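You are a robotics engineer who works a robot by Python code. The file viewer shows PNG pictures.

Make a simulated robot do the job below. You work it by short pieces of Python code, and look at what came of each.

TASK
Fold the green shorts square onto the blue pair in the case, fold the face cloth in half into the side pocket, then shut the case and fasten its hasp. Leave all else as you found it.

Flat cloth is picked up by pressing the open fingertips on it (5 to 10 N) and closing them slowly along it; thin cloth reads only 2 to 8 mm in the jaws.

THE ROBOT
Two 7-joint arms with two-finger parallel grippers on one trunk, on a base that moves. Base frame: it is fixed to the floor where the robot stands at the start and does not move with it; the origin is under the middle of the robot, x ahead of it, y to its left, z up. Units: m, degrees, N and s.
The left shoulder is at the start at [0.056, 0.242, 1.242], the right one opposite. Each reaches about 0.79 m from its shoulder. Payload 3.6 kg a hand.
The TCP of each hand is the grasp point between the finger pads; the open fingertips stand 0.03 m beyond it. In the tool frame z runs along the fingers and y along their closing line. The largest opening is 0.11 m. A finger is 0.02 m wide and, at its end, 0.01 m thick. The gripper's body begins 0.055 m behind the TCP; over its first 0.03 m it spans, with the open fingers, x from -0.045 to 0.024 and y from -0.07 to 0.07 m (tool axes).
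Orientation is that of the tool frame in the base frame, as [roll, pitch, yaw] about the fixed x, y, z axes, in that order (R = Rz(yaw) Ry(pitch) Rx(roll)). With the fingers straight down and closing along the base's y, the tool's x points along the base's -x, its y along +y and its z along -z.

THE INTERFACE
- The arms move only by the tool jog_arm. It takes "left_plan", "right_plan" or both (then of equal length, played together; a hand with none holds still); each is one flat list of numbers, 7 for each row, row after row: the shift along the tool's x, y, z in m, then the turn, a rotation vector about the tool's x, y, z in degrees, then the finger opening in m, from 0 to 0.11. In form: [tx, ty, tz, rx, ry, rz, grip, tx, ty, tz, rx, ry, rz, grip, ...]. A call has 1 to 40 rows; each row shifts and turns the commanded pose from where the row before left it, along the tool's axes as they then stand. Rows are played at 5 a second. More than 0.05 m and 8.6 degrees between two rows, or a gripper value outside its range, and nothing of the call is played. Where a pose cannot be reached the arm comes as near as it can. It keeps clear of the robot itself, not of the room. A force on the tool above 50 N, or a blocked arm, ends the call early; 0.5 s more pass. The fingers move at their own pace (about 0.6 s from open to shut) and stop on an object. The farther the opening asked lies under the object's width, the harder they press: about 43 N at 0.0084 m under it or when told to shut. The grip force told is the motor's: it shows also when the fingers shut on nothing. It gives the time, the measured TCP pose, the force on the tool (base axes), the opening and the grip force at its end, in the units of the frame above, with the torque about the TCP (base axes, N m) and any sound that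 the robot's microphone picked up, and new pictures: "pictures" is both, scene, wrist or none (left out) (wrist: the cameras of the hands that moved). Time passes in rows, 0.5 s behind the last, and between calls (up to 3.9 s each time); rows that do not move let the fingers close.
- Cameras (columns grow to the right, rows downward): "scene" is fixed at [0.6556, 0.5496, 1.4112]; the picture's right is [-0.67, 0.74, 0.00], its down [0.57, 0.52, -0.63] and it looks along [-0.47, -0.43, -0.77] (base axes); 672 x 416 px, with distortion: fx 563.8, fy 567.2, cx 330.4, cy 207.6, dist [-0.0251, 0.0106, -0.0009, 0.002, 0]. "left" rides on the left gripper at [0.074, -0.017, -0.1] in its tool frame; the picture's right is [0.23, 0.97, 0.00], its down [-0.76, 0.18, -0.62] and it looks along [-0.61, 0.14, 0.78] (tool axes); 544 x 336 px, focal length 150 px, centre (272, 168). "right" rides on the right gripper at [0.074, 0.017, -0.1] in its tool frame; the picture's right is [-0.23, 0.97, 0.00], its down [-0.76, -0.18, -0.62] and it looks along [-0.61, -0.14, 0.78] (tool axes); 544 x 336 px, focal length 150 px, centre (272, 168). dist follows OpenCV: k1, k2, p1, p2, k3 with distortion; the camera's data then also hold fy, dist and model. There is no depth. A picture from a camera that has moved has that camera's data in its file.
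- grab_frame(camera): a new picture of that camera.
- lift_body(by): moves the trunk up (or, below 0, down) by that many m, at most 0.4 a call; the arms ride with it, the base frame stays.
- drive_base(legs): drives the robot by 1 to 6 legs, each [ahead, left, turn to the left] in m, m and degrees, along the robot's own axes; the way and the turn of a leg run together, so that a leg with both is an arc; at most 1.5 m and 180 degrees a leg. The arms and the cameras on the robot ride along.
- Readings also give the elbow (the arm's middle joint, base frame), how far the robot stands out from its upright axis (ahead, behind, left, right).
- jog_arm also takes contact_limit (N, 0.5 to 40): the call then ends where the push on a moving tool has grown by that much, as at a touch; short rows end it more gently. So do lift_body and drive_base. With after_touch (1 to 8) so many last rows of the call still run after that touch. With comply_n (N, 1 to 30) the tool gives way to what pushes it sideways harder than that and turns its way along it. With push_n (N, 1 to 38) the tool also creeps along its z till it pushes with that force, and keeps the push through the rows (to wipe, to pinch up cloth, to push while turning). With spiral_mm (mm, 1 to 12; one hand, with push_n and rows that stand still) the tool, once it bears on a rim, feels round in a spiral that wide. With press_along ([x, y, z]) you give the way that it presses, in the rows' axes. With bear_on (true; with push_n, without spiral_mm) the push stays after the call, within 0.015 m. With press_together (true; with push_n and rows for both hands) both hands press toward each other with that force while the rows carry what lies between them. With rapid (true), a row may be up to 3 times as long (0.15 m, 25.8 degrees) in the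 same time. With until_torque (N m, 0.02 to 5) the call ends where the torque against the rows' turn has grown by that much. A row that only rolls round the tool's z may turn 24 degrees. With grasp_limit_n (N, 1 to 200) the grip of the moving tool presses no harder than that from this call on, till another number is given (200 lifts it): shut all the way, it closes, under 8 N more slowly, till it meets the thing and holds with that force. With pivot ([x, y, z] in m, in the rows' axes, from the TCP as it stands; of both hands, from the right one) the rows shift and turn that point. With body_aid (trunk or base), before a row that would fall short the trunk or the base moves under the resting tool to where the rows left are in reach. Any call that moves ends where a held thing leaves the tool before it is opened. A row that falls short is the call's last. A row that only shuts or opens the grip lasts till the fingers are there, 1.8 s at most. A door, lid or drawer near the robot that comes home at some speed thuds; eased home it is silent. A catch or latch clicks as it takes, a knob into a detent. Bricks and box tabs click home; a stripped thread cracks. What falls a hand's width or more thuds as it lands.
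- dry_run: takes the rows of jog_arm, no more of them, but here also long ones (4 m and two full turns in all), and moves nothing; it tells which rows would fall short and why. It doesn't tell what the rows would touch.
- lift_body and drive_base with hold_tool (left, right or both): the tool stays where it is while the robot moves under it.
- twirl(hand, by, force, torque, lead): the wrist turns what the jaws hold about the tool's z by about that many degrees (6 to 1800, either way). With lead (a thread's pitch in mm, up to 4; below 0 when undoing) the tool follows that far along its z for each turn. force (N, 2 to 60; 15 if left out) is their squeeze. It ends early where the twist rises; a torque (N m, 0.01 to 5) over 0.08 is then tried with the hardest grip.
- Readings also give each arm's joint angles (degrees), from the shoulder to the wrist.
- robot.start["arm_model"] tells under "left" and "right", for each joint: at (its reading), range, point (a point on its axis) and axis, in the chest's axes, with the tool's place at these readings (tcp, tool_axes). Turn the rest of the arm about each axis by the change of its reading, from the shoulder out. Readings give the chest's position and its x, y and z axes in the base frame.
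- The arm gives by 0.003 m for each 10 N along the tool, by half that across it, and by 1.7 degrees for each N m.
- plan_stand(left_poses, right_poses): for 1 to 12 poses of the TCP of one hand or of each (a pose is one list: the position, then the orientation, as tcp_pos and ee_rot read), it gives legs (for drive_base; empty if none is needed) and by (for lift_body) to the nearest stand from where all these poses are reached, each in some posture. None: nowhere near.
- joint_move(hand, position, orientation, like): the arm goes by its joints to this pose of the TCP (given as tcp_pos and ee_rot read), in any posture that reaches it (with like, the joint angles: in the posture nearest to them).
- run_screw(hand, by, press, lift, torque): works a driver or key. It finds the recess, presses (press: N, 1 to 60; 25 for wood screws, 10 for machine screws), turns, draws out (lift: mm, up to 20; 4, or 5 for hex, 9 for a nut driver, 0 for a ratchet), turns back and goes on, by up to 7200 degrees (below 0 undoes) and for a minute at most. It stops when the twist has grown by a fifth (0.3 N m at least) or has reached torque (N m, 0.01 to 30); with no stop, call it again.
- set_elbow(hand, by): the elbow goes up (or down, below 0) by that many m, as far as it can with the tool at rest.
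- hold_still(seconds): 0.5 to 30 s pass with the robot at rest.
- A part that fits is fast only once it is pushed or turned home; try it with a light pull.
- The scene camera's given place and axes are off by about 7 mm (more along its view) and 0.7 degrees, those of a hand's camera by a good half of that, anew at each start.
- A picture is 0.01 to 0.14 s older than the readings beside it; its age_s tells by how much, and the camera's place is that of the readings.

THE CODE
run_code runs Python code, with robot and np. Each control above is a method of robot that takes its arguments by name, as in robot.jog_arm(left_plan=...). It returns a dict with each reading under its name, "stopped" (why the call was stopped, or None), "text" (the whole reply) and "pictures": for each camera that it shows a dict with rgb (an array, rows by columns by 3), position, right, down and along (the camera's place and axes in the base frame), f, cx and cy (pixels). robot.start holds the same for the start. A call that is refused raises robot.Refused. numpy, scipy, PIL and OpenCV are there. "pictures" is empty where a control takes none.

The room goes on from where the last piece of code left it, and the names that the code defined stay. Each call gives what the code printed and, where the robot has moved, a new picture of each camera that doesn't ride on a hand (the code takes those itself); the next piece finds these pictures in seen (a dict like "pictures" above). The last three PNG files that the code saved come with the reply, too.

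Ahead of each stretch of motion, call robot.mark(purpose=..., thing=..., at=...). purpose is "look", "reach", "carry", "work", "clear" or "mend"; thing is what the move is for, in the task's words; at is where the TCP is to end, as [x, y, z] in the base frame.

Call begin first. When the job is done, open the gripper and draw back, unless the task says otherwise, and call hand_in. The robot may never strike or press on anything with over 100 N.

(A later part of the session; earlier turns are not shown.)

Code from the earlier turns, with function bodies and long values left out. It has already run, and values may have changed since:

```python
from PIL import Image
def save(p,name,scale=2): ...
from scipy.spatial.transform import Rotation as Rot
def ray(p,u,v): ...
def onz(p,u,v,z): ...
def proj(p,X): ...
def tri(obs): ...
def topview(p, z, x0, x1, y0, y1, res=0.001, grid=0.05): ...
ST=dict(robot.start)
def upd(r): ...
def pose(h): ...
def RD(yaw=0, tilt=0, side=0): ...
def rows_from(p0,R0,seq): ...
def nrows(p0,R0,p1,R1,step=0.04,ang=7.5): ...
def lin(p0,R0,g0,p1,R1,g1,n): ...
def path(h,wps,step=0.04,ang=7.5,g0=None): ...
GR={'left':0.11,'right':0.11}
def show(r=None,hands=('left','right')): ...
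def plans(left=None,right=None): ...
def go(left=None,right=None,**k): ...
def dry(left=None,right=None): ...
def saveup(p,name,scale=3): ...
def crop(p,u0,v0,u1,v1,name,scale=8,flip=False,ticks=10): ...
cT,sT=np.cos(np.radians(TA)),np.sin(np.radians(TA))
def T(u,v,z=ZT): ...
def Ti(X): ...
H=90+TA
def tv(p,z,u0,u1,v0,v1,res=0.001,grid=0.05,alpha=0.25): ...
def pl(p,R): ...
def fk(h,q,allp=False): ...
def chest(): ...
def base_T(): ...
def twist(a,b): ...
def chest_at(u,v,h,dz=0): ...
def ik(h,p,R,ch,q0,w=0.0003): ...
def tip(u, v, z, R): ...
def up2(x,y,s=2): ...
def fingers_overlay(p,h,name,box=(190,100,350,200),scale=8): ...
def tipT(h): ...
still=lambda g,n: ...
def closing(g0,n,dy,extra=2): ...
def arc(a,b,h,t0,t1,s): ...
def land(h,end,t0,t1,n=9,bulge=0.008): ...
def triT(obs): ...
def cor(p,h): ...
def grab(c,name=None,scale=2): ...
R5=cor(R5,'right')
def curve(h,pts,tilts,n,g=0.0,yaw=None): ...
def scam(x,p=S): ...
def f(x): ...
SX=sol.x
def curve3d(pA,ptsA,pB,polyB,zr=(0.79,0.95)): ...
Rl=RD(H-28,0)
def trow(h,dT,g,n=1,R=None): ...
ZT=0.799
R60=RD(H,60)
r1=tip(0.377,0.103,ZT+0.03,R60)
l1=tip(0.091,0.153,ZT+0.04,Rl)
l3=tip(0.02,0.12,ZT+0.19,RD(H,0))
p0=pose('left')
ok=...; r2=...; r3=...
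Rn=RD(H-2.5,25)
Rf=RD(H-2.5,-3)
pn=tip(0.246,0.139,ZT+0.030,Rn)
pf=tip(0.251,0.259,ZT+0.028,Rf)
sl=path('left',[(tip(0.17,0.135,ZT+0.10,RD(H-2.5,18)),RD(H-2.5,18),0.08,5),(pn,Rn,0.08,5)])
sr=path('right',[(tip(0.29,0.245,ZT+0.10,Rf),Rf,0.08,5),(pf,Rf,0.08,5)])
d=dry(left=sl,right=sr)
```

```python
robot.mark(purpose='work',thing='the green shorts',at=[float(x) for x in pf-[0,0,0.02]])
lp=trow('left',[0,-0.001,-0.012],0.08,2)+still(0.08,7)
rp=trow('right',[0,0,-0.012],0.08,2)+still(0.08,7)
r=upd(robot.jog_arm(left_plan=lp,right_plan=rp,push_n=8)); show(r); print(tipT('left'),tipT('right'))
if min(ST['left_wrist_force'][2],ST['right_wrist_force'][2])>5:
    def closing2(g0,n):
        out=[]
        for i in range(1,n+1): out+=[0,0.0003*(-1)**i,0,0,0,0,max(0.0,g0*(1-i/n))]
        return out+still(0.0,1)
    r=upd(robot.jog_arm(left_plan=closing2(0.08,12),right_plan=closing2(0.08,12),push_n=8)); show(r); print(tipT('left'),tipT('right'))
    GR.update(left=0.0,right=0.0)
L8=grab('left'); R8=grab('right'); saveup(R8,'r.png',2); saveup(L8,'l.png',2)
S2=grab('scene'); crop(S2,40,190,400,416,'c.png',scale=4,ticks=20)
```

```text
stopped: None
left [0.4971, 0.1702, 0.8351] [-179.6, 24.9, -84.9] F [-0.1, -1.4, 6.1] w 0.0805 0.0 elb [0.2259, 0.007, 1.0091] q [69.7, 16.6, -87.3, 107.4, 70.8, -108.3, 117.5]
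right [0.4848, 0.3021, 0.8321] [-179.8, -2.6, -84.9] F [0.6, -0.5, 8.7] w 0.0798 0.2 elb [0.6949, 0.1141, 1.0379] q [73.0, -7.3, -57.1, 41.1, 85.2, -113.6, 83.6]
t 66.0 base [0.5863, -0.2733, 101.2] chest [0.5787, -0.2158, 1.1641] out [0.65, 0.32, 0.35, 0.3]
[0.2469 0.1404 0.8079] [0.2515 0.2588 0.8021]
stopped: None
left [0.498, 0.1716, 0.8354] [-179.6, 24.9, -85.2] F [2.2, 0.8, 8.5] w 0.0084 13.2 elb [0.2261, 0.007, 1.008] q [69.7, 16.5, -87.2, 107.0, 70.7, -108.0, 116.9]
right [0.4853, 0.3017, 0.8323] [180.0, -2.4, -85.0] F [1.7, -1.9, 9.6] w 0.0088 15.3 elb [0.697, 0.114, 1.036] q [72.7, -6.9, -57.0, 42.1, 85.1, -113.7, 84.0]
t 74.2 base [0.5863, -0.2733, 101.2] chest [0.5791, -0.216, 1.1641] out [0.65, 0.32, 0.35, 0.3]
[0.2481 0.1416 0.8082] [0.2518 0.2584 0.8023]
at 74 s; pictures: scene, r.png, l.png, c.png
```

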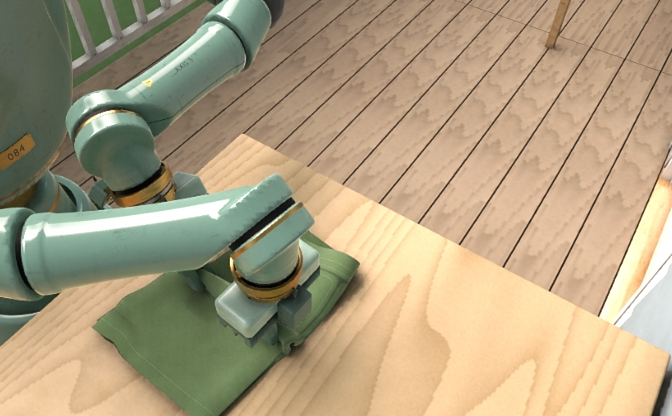

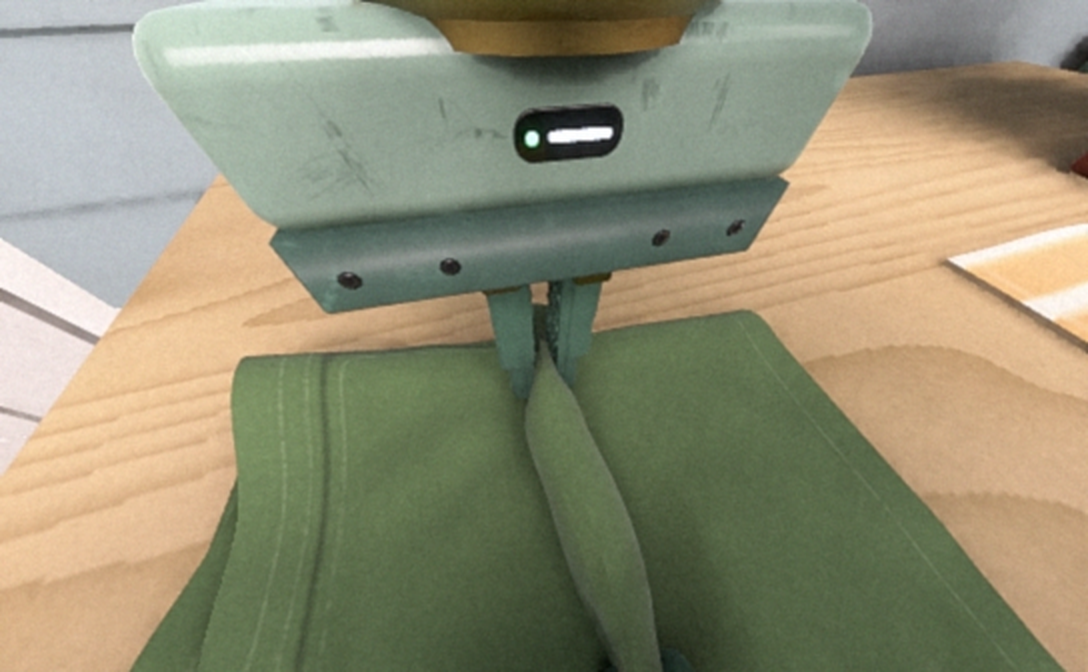

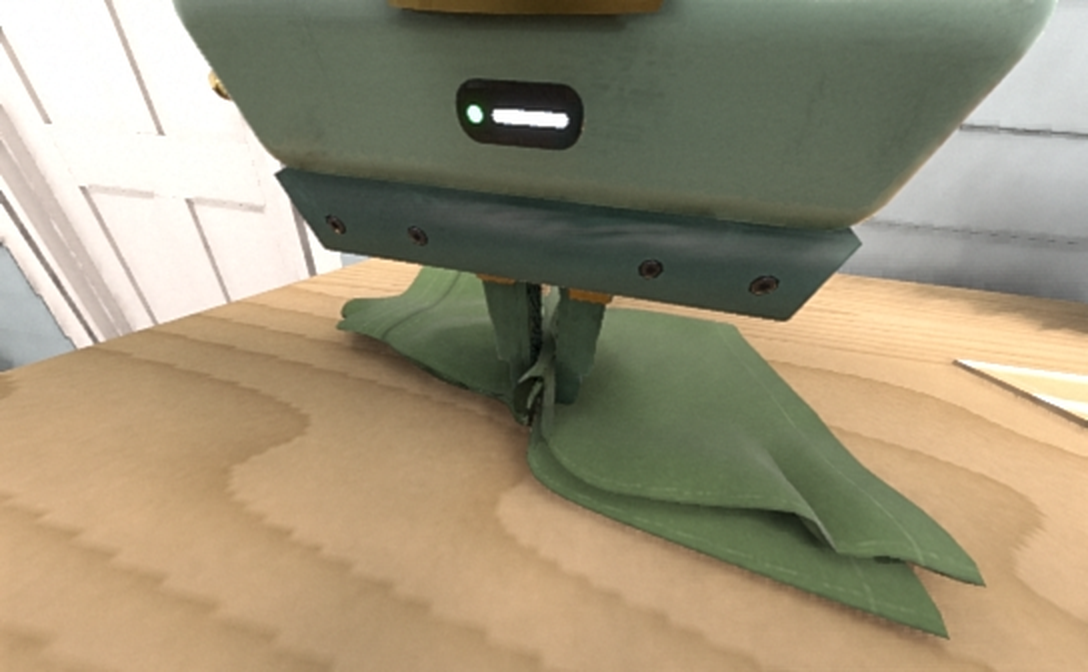

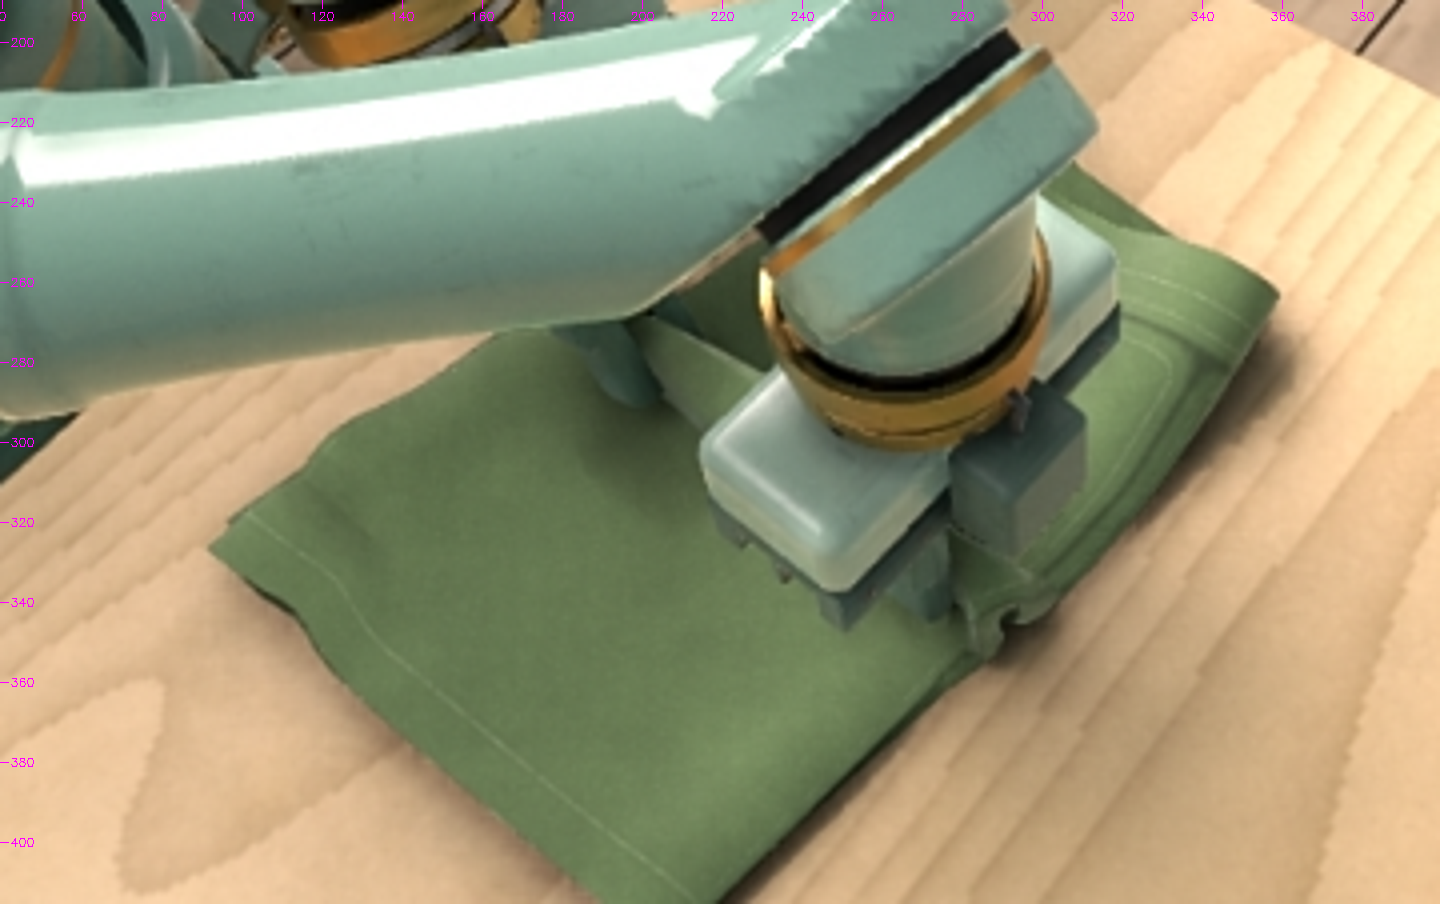

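```python
def shift(h,dT,n,g=0.0,ease=True):
    p,R=pose(h); d=np.array([cT*dT[0]-sT*dT[1],sT*dT[0]+cT*dT[1],dT[2]])
    ss=np.arange(1,n+1)/n
    if ease: ss=0.4*ss+0.6*(0.5-0.5*np.cos(np.pi*ss))
    return [(p+d*s,R,g) for s in ss]
sl=shift('left',[0,0,0.228],11); sr=shift('right',[0,0,0.231],11)
d=dry(left=sl,right=sr)
if 'every row' in d['text']:
    robot.mark(purpose='carry',thing='the green shorts',at=[float(x) for x in sr[-1][0]])
    r=go(left=sl,right=sr); show(r); print(tipT('left'),tipT('right'))
L9=grab('left'); R9=grab('right'); saveup(R9,'r.png',2); saveup(L9,'l.png',2)
```

```text
every row is in reach
stopped: None
left [0.4985, 0.1738, 1.06] [180.0, 24.7, -84.9] F [-0.1, 0.5, -0.5] w 0.0077 9.8 elb [0.2259, 0.05, 1.1729] q [101.0, 14.9, -77.4, 112.4, 115.7, -126.5, 131.9]
right [0.4855, 0.3039, 1.0595] [-179.9, -2.8, -85.2] F [-0.2, -0.2, -0.7] w 0.0084 14.7 elb [0.7069, 0.1461, 1.1661] q [98.4, -3.7, -62.7, 47.8, 128.7, -143.5, 111.6]
t 77.0 base [0.5863, -0.2733, 101.2] chest [0.5783, -0.214, 1.1628] out [0.65, 0.32, 0.35, 0.3]
[0.2486 0.1437 1.0327] [0.2523 0.2604 1.0295]
at 77 s; pictures: scene, r.png, l.png
```

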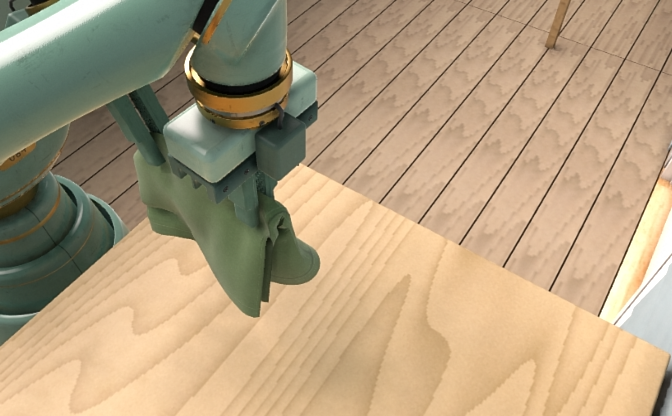

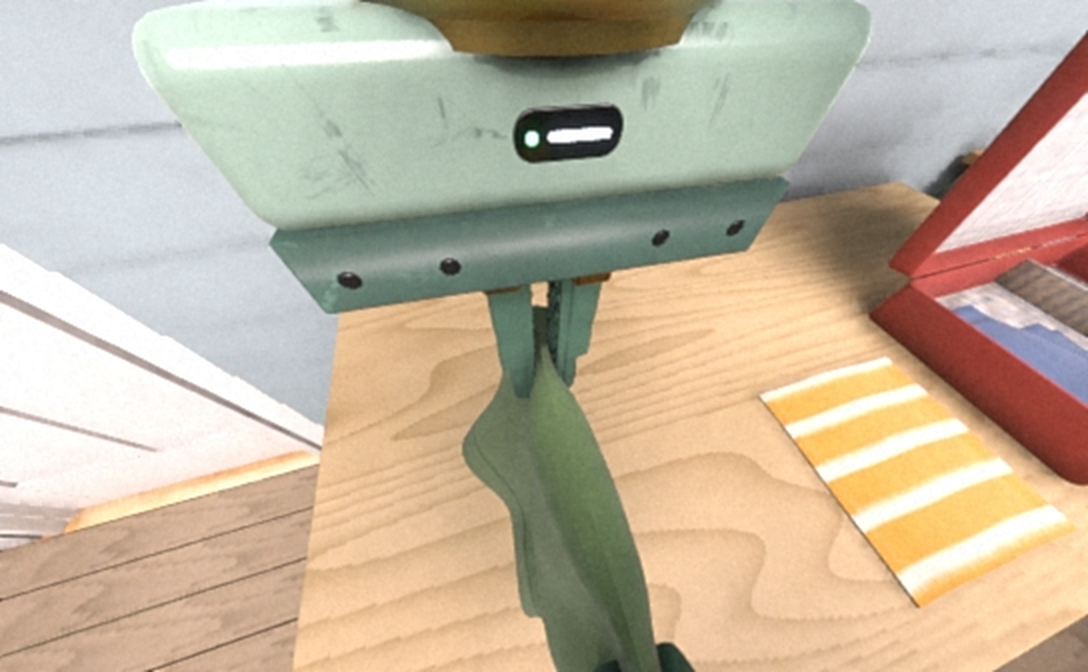

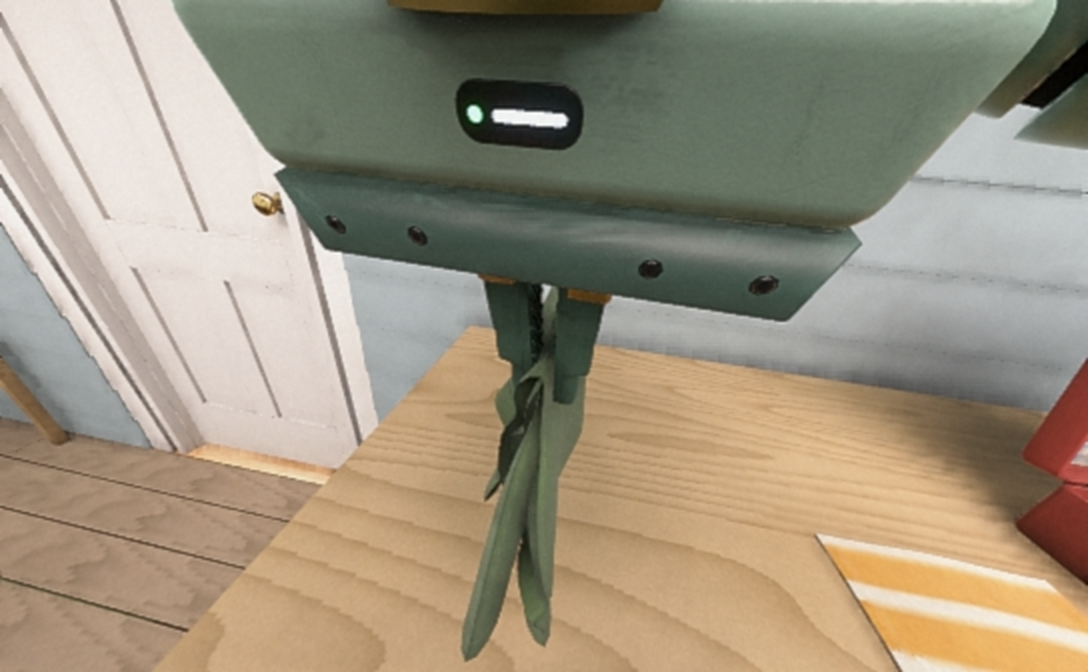

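```python
b=base_T(); print(b)
leg=twist(b,[1.005,-0.305,95.2]); print(leg)
robot.mark(purpose='carry',thing='the green shorts',at=[float(x) for x in T(0.965,0.278,1.06)])
r=upd(robot.drive_base(legs=[leg])); show(r); print(base_T(),tipT('left'),tipT('right'))
L10=grab('left'); R10=grab('right'); saveup(R10,'r.png',3); saveup(L10,'l.png',3)
Image.fromarray(np.hstack([tv(p,0.815,0.75,1.30,0.0,0.45,0.0008) for p in (L10,R10)])).save('top2.png')
```

```text
[ 0.2759 -0.3236 93.6   ]
[-0.03735509575192804, -0.728383586787803, 1.5999999999999943]
stopped: None
left [1.2132, 0.2858, 1.06] [180.0, 24.7, -83.5] F [-0.3, 0.7, -0.3] w 0.0077 10.6 elb [0.943, 0.156, 1.173] q [101.0, 15.0, -77.4, 112.5, 115.7, -126.5, 131.9]
right [1.1969, 0.4157, 1.0593] [-179.9, -2.8, -83.8] F [0.0, -0.6, -0.6] w 0.0084 14.0 elb [1.4209, 0.2639, 1.166] q [98.4, -3.8, -62.6, 47.8, 128.6, -143.5, 111.5]
t 81.8 base [1.3152, -0.1613, 102.5] chest [1.3026, -0.0995, 1.1629] out [0.65, 0.32, 0.35, 0.3]
[ 1.0132 -0.309  94.9   ] [0.9715 0.1602 1.0327] [0.9723 0.2771 1.0293]
at 82 s; pictures: scene, r.png, l.png, top2.png
```

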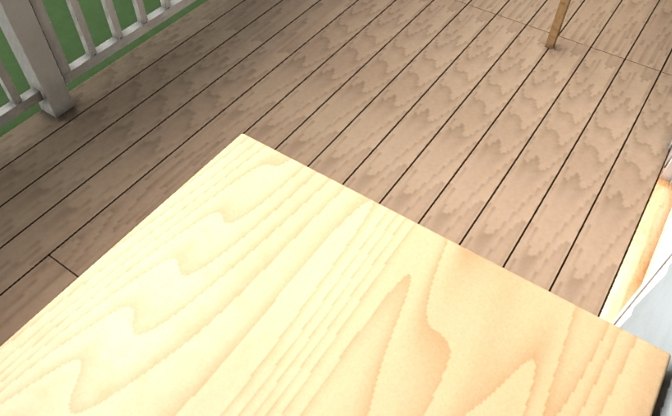

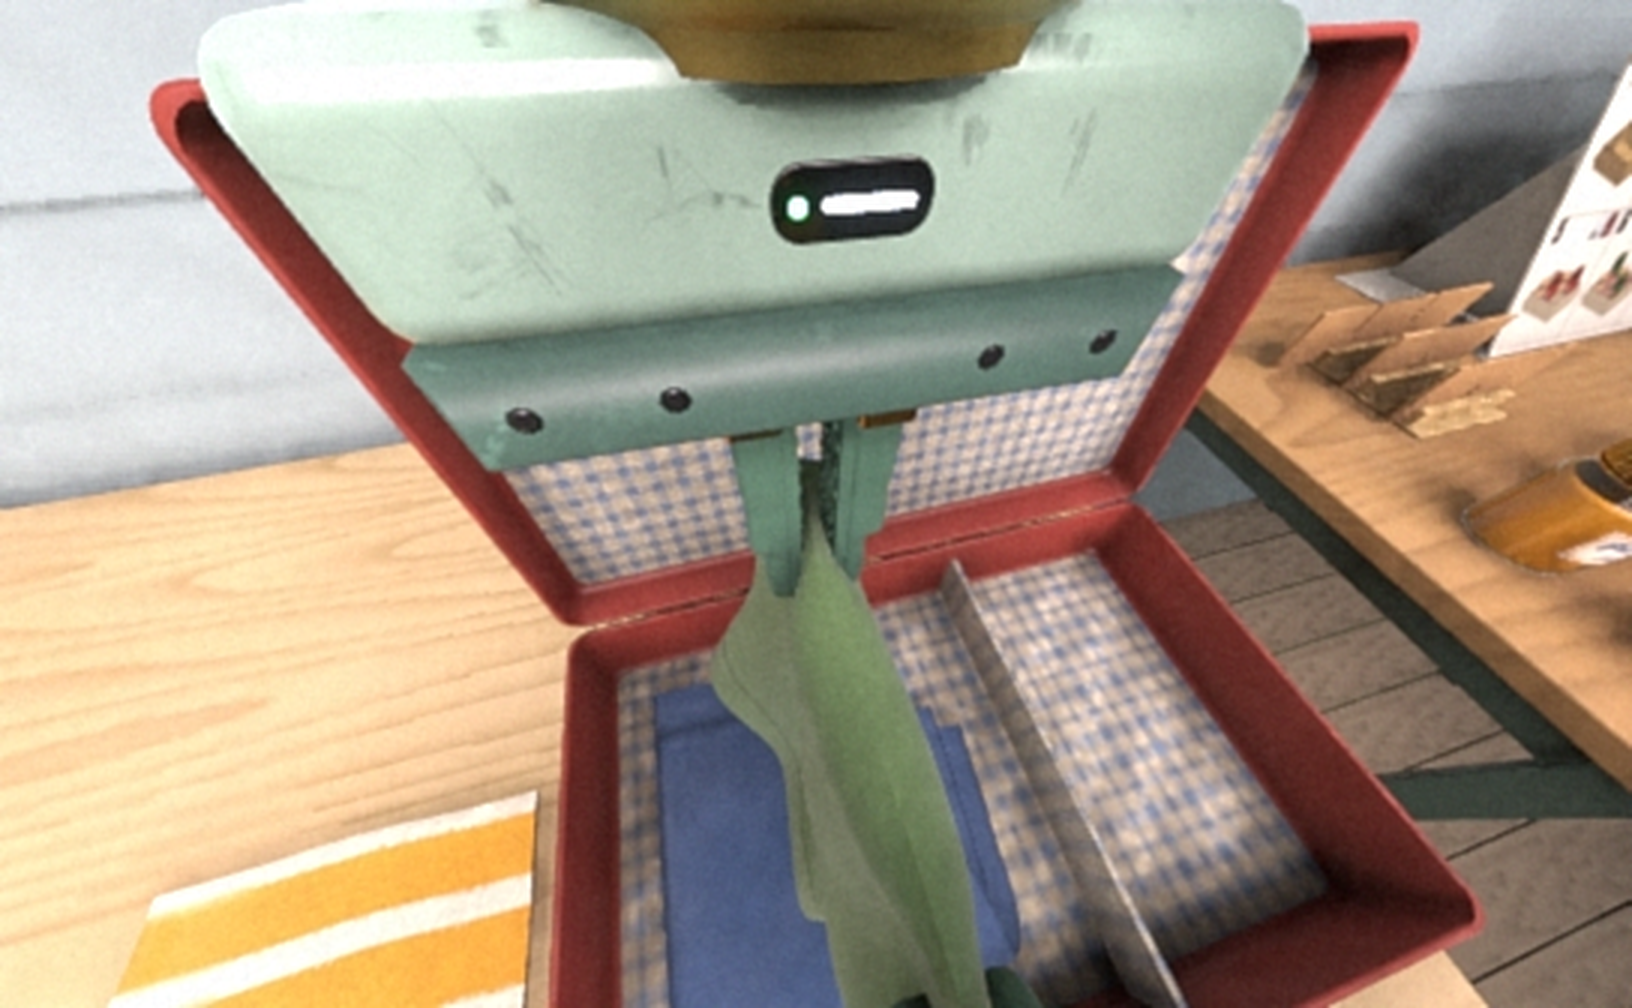

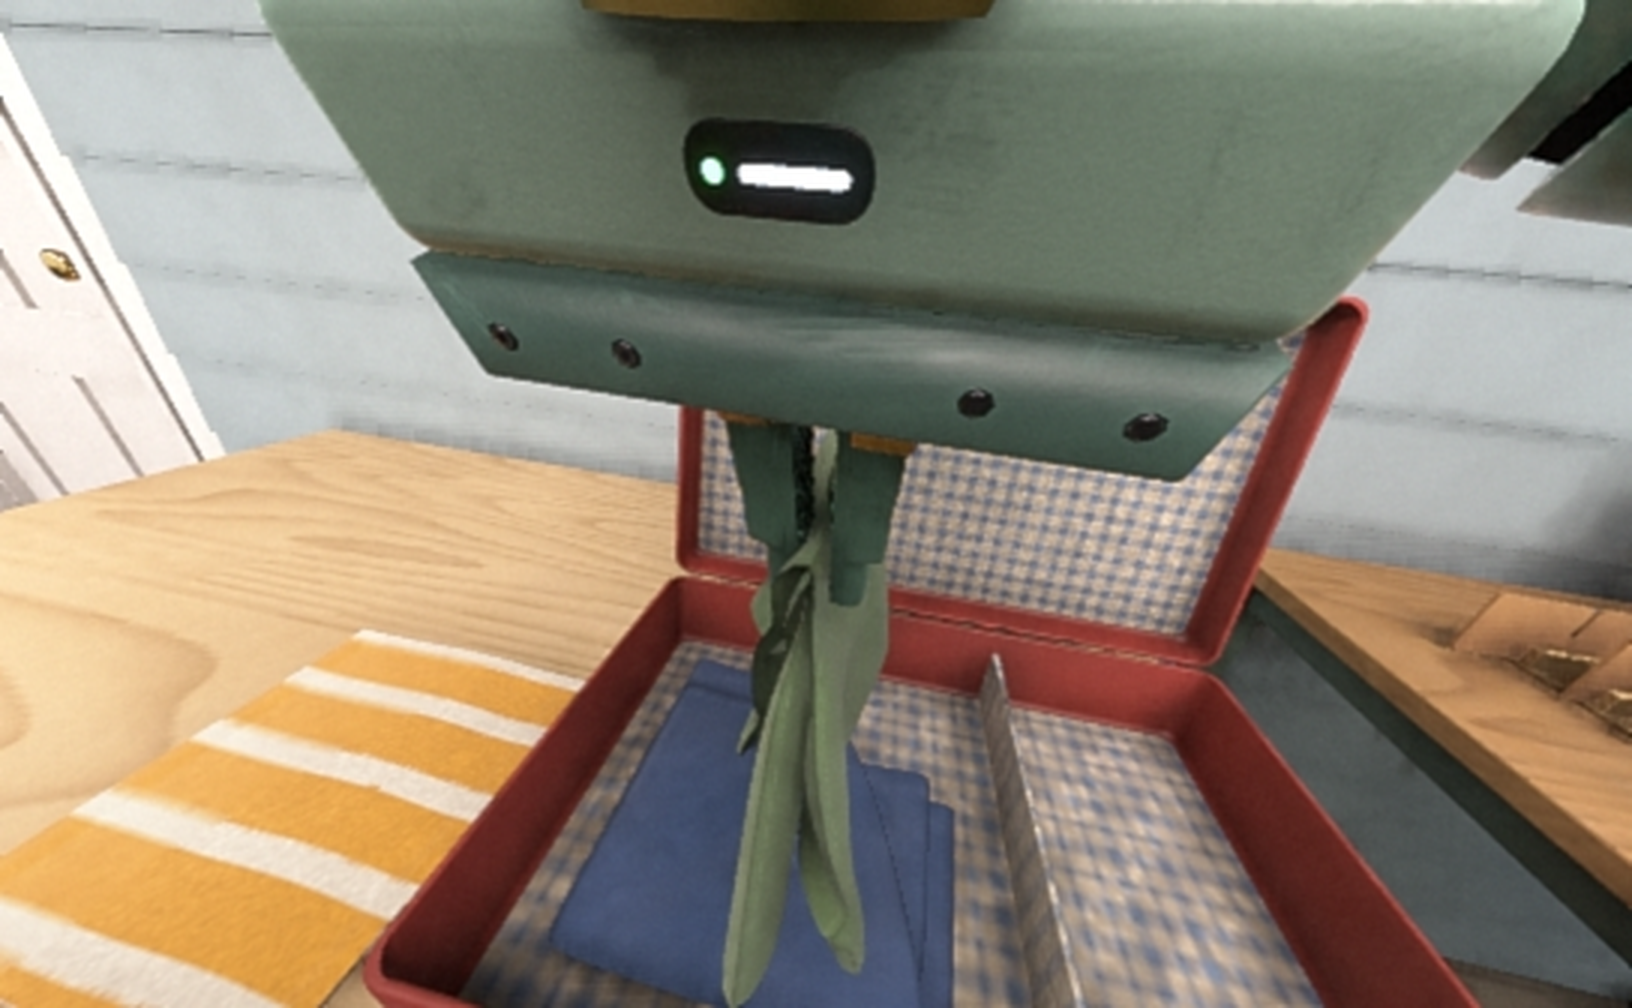

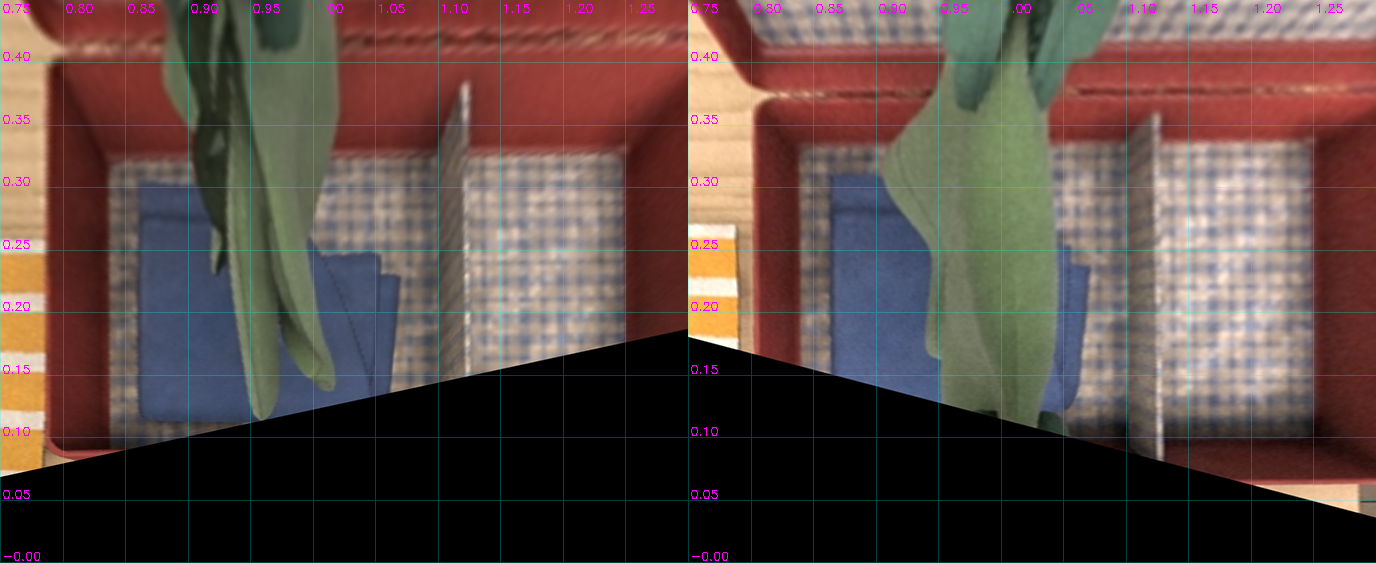

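```python
def t2(a,b): return triT([(L10,*up2(*a,3)),(R10,*up2(*b,3))])
for n,a,b in [('floor BL',(683,642),(620,675)),('floor BR',(1172,737),(1094,550)),('div top',(996,657),(957,562)),('rim BL',(676,578),(577,638)),('rim BR',(1214,677),(1133,503)),
  ('blue BL',(700,660),(655,692)),('blue c1',(926,773),(931,707)),('blue c2',(952,808),(960,727)),('lid TR',(1362,302),(1415,26)),('cloth BR',(590,682),(538,792)),('cloth BL',(359,631),(155,897))]:
    print(n,*t2(a,b))
print('blue FL',Ti(onz(L10,*up2(552,937,3),0.81)))
print('floor FR',Ti(onz(R10,*up2(1325,890,3),0.803)))
for z in (0.865,0.875): print('rim FL',Ti(onz(L10,*up2(368,978,3),z)),'rim FR',Ti(onz(R10,*up2(1480,925,3),z)))
for z in (0.90,0.91): print('hem corners',Ti(onz(L10,*up2(737,1003,3),z)),Ti(onz(L10,*up2(855,970,3),z)),'waist corner',Ti(onz(L10,*up2(742,752,3),z)))
for z in (1.08,1.10,1.12): print('lid TL',Ti(onz(R10,*up2(153,88,3),z)))
```

```text
floor BL [0.8297 0.3402 0.7903] [0.0024, 0.0024]
floor BR [1.2642 0.3439 0.7997] [0.0005, 0.0005]
div top [1.1073 0.3421 0.8496] [0.0011, 0.0011]
rim BL [0.8233 0.3477 0.8597] [0.0033, 0.0033]
rim BR [1.2696 0.3512 0.8645] [0.0018, 0.0018]
blue BL [0.8573 0.318  0.7972] [0.0028, 0.0028]
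blue c1 [1.0556 0.2535 0.8106] [0.0021, 0.0021]
blue c2 [1.073  0.2366 0.8051] [0.0014, 0.0014]
lid TR [1.2588 0.4022 1.133 ] [0.0018, 0.0018]
cloth BR [0.7772 0.2728 0.7948] [0.0014, 0.0014]
cloth BL [0.5434 0.2754 0.7852] [0.0034, 0.0034]
blue FL [0.8619 0.1193 0.81  ]
floor FR [1.2539 0.0968 0.803 ]
rim FL [0.8251 0.0801 0.865 ] rim FR [1.2652 0.0858 0.865 ]
rim FL [0.8313 0.0785 0.875 ] rim FR [1.2548 0.0899 0.875 ]
hem corners [0.967  0.0947 0.9   ] [1.0054 0.1113 0.9   ] waist corner [0.9399 0.179  0.9   ]
hem corners [0.9678 0.0922 0.91  ] [1.0043 0.1081 0.91  ] waist corner [0.9418 0.1727 0.91  ]
lid TL [0.6383 0.6894 1.08  ]
lid TL [0.714  0.5736 1.1   ]
lid TL [0.7898 0.4579 1.12  ]
at 82 s; pictures: none, as the robot has not moved
```

```python
def boxpts(x0,x1,y0,y1,z0,z1,d=0.008):
    g=[np.linspace(a,b,max(2,int(np.ceil((b-a)/d))+1)) for a,b in ((x0,x1),(y0,y1),(z0,z1))]
    return np.stack(np.meshgrid(*g,indexing='ij'),-1).reshape(-1,3)
def handpts(h,w):
    cy=-0.017 if h=='left' else 0.017
    th=np.linspace(0,2*np.pi,24,endpoint=False)
    return {'fing':np.vstack([boxpts(-0.01,0.01,s*w/2+min(0,s*0.01),s*w/2+max(0,s*0.01),0.005,0.03,0.005) for s in (-1,1)]+[boxpts(-0.011,0.011,s*w/2+min(0,s*0.017),s*w/2+max(0,s*0.017),-0.055,0.005,0.005) for s in (-1,1)]),
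            'body':np.vstack([boxpts(-0.025,0.025,-0.07,0.07,-0.105,-0.055),boxpts(-0.047,-0.02,-0.02,0.02,-0.10,-0.055)]),
            'cam':boxpts(0.056,0.094,cy-0.018,cy+0.018,-0.122,-0.082),
            'wrist':np.array([[0.052*np.cos(t),0.052*np.sin(t),z] for t in th for z in np.arange(-0.25,-0.105,0.012)])}
def sdbox(P_,lo,hi):
    c=(np.array(lo)+hi)/2; e=(np.array(hi)-lo)/2; q=np.abs(P_-c)-e
    return np.linalg.norm(np.maximum(q,0),axis=1)+np.minimum(q.max(1),0)
CASE=dict(u0=0.822,u1=1.268,v0=0.082,v1=0.350,zr=0.866,lid=102.0)
def obst(X):
    c=CASE; w=0.008; o={}
    o['left']=sdbox(X,[c['u0'],c['v0'],0.8],[c['u0']+w,c['v1'],c['zr']]); o['right']=sdbox(X,[c['u1']-w,c['v0'],0.8],[c['u1'],c['v1'],c['zr']])
    o['front']=sdbox(X,[c['u0'],c['v0'],0.8],[c['u1'],c['v0']+w,c['zr']]); o['back']=sdbox(X,[c['u0'],c['v1']-w,0.8],[c['u1'],c['v1'],c['zr']])
    o['div']=sdbox(X,[1.102,c['v0'],0.8],[1.11,c['v1'],0.852]); o['table']=sdbox(X,[0.01,0.005,0.77],[1.27,0.655,0.799])
    a=np.radians(c['lid']); dv=X[:,1]-c['v1']; dz=X[:,2]-c['zr']
    Y=np.stack([X[:,0],-dv*np.cos(a)+dz*np.sin(a),dv*np.sin(a)+dz*np.cos(a)],1)
    o['lid']=sdbox(Y,[c['u0'],0,0],[c['u1'],0.27,0.036])
    return o
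def clear(h,seq,w=None,skip=()):
    best={}
    for i,(p,R,g) in enumerate(seq):
        for part,P_ in handpts(h,max(g,0.008) if w is None else w).items():
            X=Ti(R.apply(P_)+p)
            for k,d in obst(X).items():
                if (part,k) in skip: continue
                m=float(d.min())
                if m<best.get((part,k),(9,0))[0]: best[(part,k)]=(m,i)
    print(h,[(k,round(v[0],3),v[1]) for k,v in sorted(best.items(),key=lambda kv:kv[1][0])[:5]])
from scipy.interpolate import PchipInterpolator as PC
vaxis=np.array([-sT,cT,0.0])
def rollv(a): return Rot.from_rotvec(vaxis*np.radians(-a))   # a>0: fingers point toward +u
print(rollv(30).apply([0,0,-1]))
RnC=pose('left')[1]; RfC=pose('right')[1]
def lay(h,R0,v1,dzs=0.0):
    a=tipT(h); K=np.array([[a[0],a[1],a[2],0],[1.022,v1,0.99+dzs,20],[1.034,v1,0.955+dzs,30],[1.018,v1,0.927+dzs,30],[0.98,v1,0.904+dzs,30],[0.945,v1,0.872+dzs,30],[0.912,v1,0.843+dzs,30]])
    t=np.array([0,4,6,8,11,14,18]); f=PC(t,K); out=[]
    for i in range(1,19):
        k=f(i); R=rollv(k[3])*R0; out.append((tip(*k[:3],R),R,0.0))
    return out
ln=lay('left',RnC,0.170,0.003); lf=lay('right',RfC,0.287)
clear('left',ln); clear('right',lf)
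c0,Rc0=chest()
for du,dv in [(-0.17,0.03),(-0.2,0.03),(-0.2,0.0)]:
    ch=(c0+T(du,dv,0)-T(0,0,0),Rc0)
    for h,sq in (('left',ln),('right',lf)):
        for i in (5,17):
            q,e,ea,pts=ik(h,sq[i][0],sq[i][1],ch,ST[h+'_joint angles']); print(du,dv,h,i,q.round(0),round(e,4),Ti(pts[3]))
```

```text
[ 0.4956  0.0661 -0.866 ]
left [(('body', 'left'), 0.005, 17), (('body', 'front'), 0.023, 17), (('fing', 'table'), 0.036, 17), (('fing', 'left'), 0.039, 17), (('fing', 'front'), 0.046, 17)]
right [(('body', 'left'), 0.019, 17), (('body', 'lid'), 0.019, 17), (('wrist', 'lid'), 0.024, 17), (('body', 'back'), 0.031, 17), (('fing', 'table'), 0.037, 17)]
-0.17 0.03 left 5 [ 82.  -9. -81.  95.  72. -91. 129.] 0.0 [0.6485 0.0792 1.0742]
-0.17 0.03 left 17 [ 68.  15. -86. 110.  57. -80. 120.] 0.0 [0.5239 0.0416 0.9999]
-0.17 0.03 right 5 [ 100.   25.  -94.   80.  141. -151.  122.] 0.0 [1.1574 0.1272 1.1604]
-0.17 0.03 right 17 [  81.    1.  -81.   53.  115. -147.  116.] 0.0 [1.0268 0.1179 1.0641]
-0.2 0.03 left 5 [ 84. -14. -82.  88.  72. -89. 128.] 0.0 [0.6467 0.0755 1.0839]
-0.2 0.03 left 17 [ 69.   9. -87. 106.  57. -80. 122.] 0.0 [0.5228 0.0501 1.0034]
-0.2 0.03 right 5 [ 100.   30.  -92.   82.  139. -152.  121.] 0.0 [1.152  0.1197 1.1572]
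-0.2 0.03 right 17 [  81.    7.  -81.   60.  117. -148.  118.] 0.0 [1.0297 0.1214 1.0627]
-0.2 0.0 left 5 [ 85. -15. -82.  82.  72. -84. 121.] 0.0 [0.6476 0.0467 1.0895]
-0.2 0.0 left 17 [ 71.   8. -86. 100.  58. -76. 116.] 0.0 [0.5263 0.0239 1.009 ]
-0.2 0.0 right 5 [  97.   26.  -87.   72.  135. -155.  116.] 0.0 [1.1314 0.0957 1.1446]
-0.2 0.0 right 17 [  82.    1.  -78.   46.  106. -142.  104.] 0.0 [1.0002 0.0895 1.0673]
at 82 s; pictures: none, as the robot has not moved
```

```python
b=base_T(); leg=twist(b,[b[0]-0.19,b[1]+0.025,b[2]]); print(leg)
robot.mark(purpose='carry',thing='the green shorts',at=[float(x) for x in pose('right')[0]])
r=upd(robot.drive_base(legs=[leg],hold_tool='both')); show(r); print(base_T(),tipT('left'),tipT('right'))
L11=grab('left'); R11=grab('right')
Image.fromarray(np.hstack([tv(p,0.81,0.75,1.30,0.0,0.45,0.0008) for p in (L11,R11)])).save('top2.png')
def lay(h,R0,v1,dzs=0.0):
    a=tipT(h); K=np.array([[a[0],a[1],a[2],0],[1.022,v1,0.99+dzs,20],[1.034,v1,0.955+dzs,30],[1.018,v1,0.927+dzs,30],[0.98,v1,0.904+dzs,30],[0.945,v1,0.873+dzs,28],[0.912,v1,0.845+dzs,25]])
    t=np.array([0,4,6,8,11,14,18]); f=PC(t,K); out=[]
    for i in range(1,19):
        k=f(i); R=rollv(k[3])*R0; out.append((tip(*k[:3],R),R,0.0))
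    return out
ln=lay('left',RnC,0.170,0.003); lf=lay('right',RfC,0.287)
clear('left',ln); clear('right',lf)
d=dry(left=ln,right=lf)
```

```text
[0.041137847800872526, 0.18717018319783796, 0.0]
stopped: None
left [1.213, 0.2855, 1.0599] [180.0, 24.6, -83.5] F [-0.7, 1.6, -0.3] w 0.0077 10.8 elb [0.938, 0.169, 1.1899] q [104.8, -19.6, -80.7, 80.9, 111.7, -123.8, 134.3]
right [1.197, 0.415, 1.0591] [180.0, -3.0, -83.8] F [-0.1, -1.4, -0.7] w 0.0084 14.6 elb [1.4221, 0.2729, 1.1511] q [95.4, 32.2, -66.4, 84.0, 145.8, -147.1, 116.7]
t 86.6 base [1.1267, -0.1601, 102.4] chest [1.1115, -0.101, 1.1634] out [0.61, 0.32, 0.31, 0.46]
[ 0.8265 -0.2829 94.8   ] [0.9713 0.1599 1.0326] [0.9723 0.2763 1.0291]
left [(('body', 'left'), 0.013, 17), (('body', 'front'), 0.026, 17), (('fing', 'table'), 0.039, 17), (('fing', 'left'), 0.045, 17), (('fing', 'front'), 0.049, 17)]
right [(('body', 'lid'), 0.021, 17), (('wrist', 'lid'), 0.025, 17), (('body', 'left'), 0.027, 17), (('body', 'back'), 0.036, 17), (('fing', 'table'), 0.04, 17)]
every row is in reach
at 87 s; pictures: scene, top2.png
```

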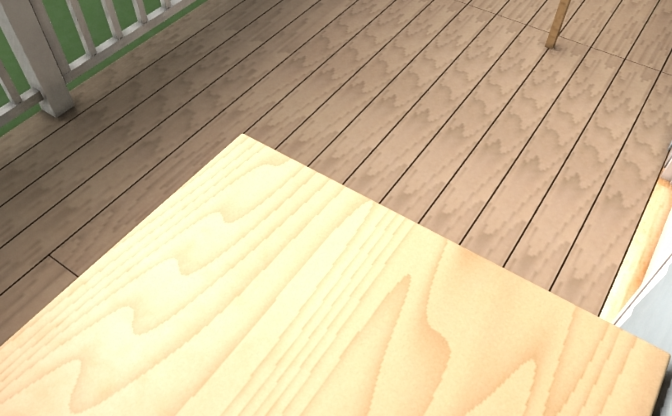

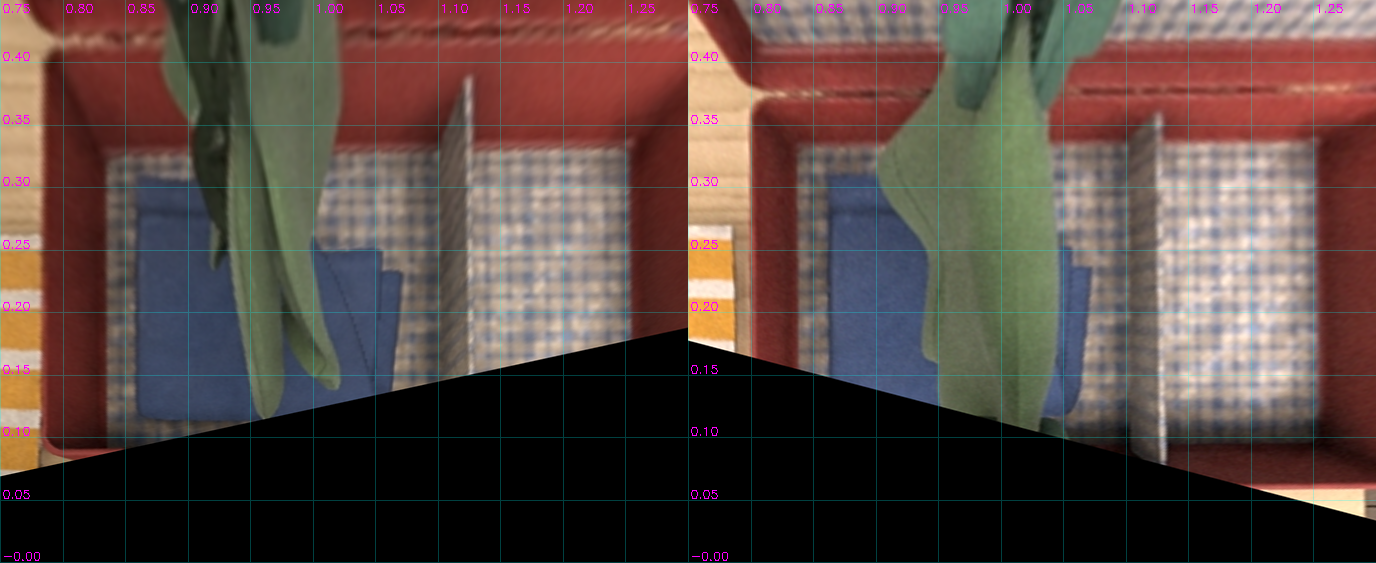

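```python
robot.mark(purpose='carry',thing='the green shorts',at=[float(x) for x in lf[-1][0]])
r=go(left=ln[:6],right=lf[:6]); show(r); print(tipT('left'),tipT('right'))
L12=grab('left'); R12=grab('right'); saveup(R12,'r.png',2); saveup(L12,'l.png',3)
```

```text
stopped: None
left [1.2605, 0.3016, 0.9818] [-147.8, 21.8, -70.2] F [-0.3, 2.0, -0.1] w 0.0077 10.8 elb [0.906, 0.164, 1.0722] q [81.6, -13.1, -79.7, 89.4, 71.4, -91.5, 126.6]
right [1.2422, 0.4314, 0.9805] [-149.9, -1.8, -85.1] F [0.2, -1.4, -0.6] w 0.008 12.2 elb [1.3929, 0.279, 1.1811] q [105.0, 26.9, -101.2, 79.7, 136.2, -140.2, 111.9]
t 88.8 base [1.1268, -0.1601, 102.4] chest [1.1118, -0.1011, 1.1633] out [0.62, 0.32, 0.31, 0.43]
[1.0339 0.1696 0.9582] [1.0343 0.2866 0.9546]
at 89 s; pictures: scene, r.png, l.png
```

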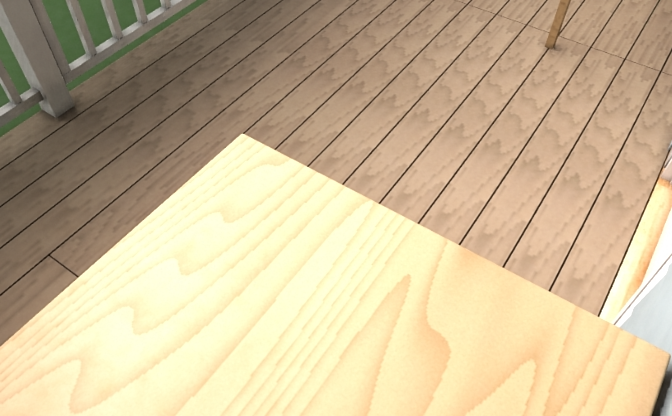

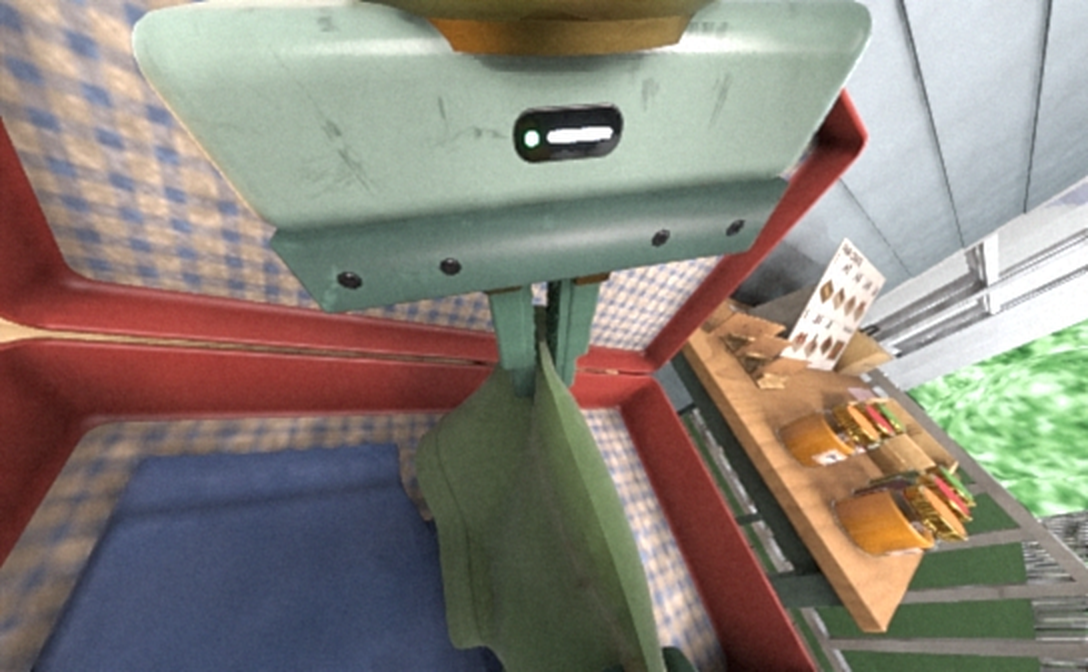

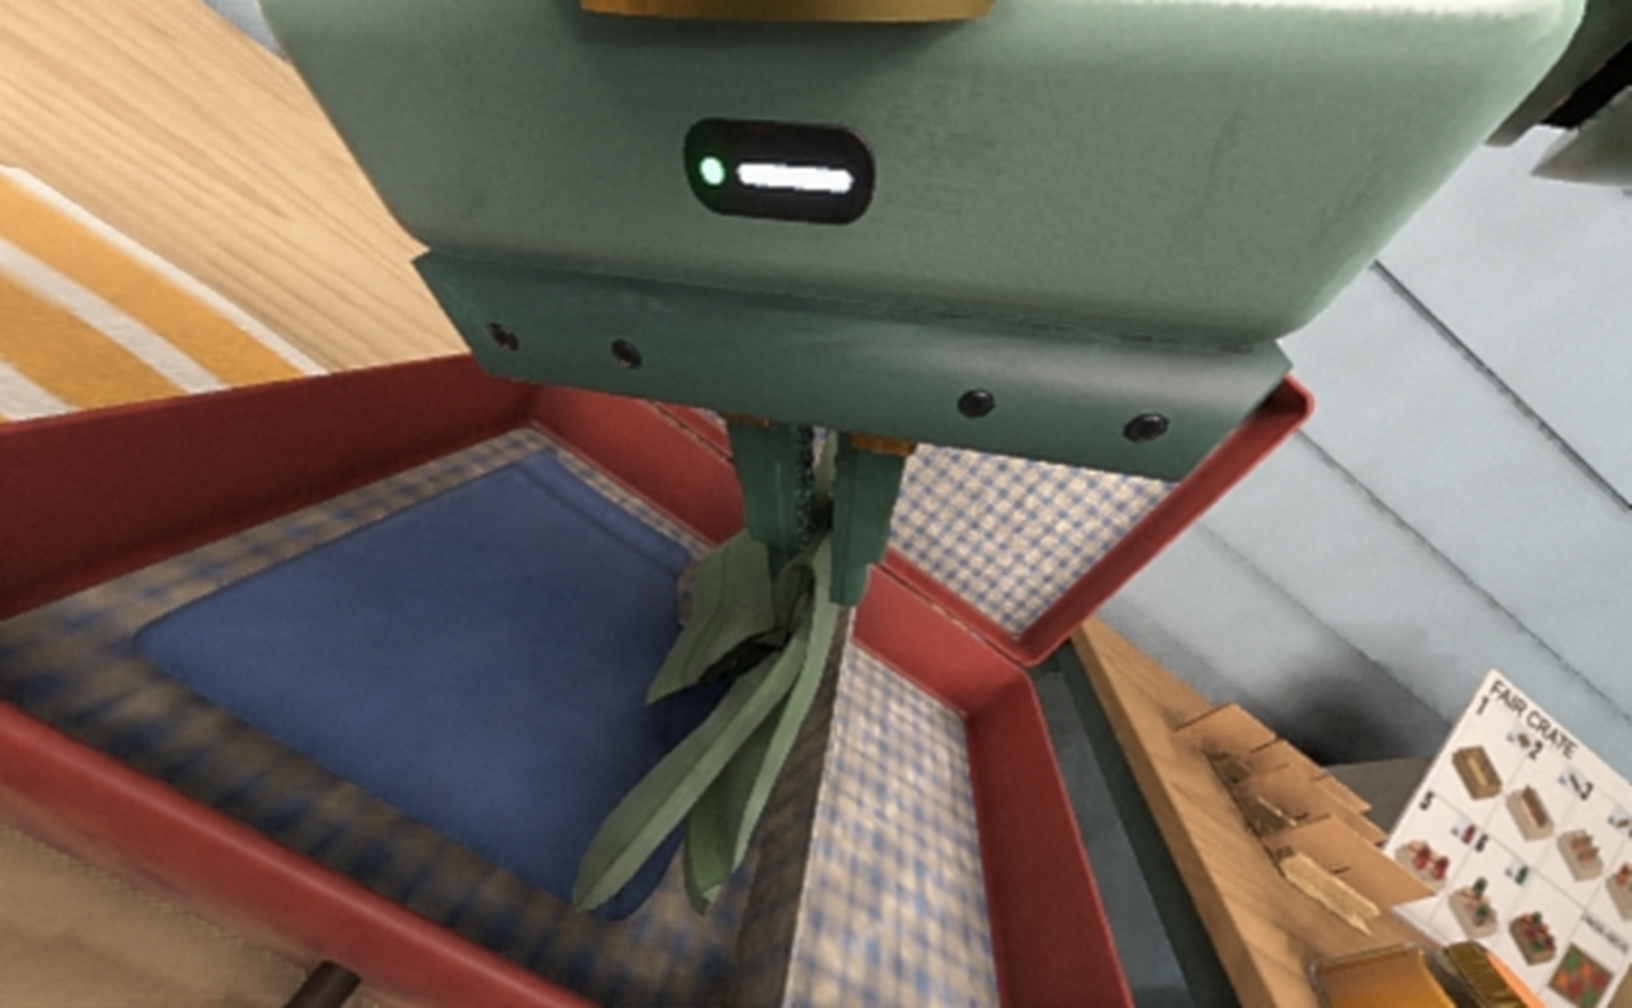

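```python
print('waist near',triT([(L12,*up2(648,703,3)),(R12,*up2(457,647))]))
for z in (0.825,0.835,0.845):
    print(z,'waist',Ti(onz(L12,*up2(648,703,3),z)),'hem1',Ti(onz(L12,*up2(578,908,3),z)),'hem2',Ti(onz(L12,*up2(705,912,3),z)),'waist loop',Ti(onz(R12,*up2(417,450),z)))
print('blue BL',triT([(L12,*up2(553,448,3)),(R12,*up2(143,458))]),'blue BR',triT([(L12,*up2(688,546,3)),(R12,*up2(396,445))]))
print('blue FL',triT([(L12,*up2(133,640,3)),(L10,*up2(552,937,3))]))
Image.fromarray(np.hstack([tv(p,0.81,0.75,1.30,0.0,0.45,0.0008) for p in (L12,R12)])).save('top2.png')
```

```text
waist near (array([1.0208, 0.1853, 0.8273]), [0.0027, 0.0027])
0.825 waist [1.0184 0.1856 0.825 ] hem1 [1.0356 0.1104 0.825 ] hem2 [1.0809 0.1268 0.825 ] waist loop [1.0044 0.2983 0.825 ]
0.835 waist [1.0176 0.1793 0.835 ] hem1 [1.034  0.1075 0.835 ] hem2 [1.0772 0.1232 0.835 ] waist loop [1.0021 0.2949 0.835 ]
0.845 waist [1.0168 0.1729 0.845 ] hem1 [1.0324 0.1047 0.845 ] hem2 [1.0735 0.1196 0.845 ] waist loop [0.9999 0.2915 0.845 ]
blue BL (array([0.8685, 0.3081, 0.8185]), [0.0007, 0.0007]) blue BR (array([0.987 , 0.3032, 0.8209]), [0.0039, 0.0039])
blue FL (array([0.8617, 0.1191, 0.8096]), [0.0003, 0.0003])
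at 89 s; pictures: top2.png
```

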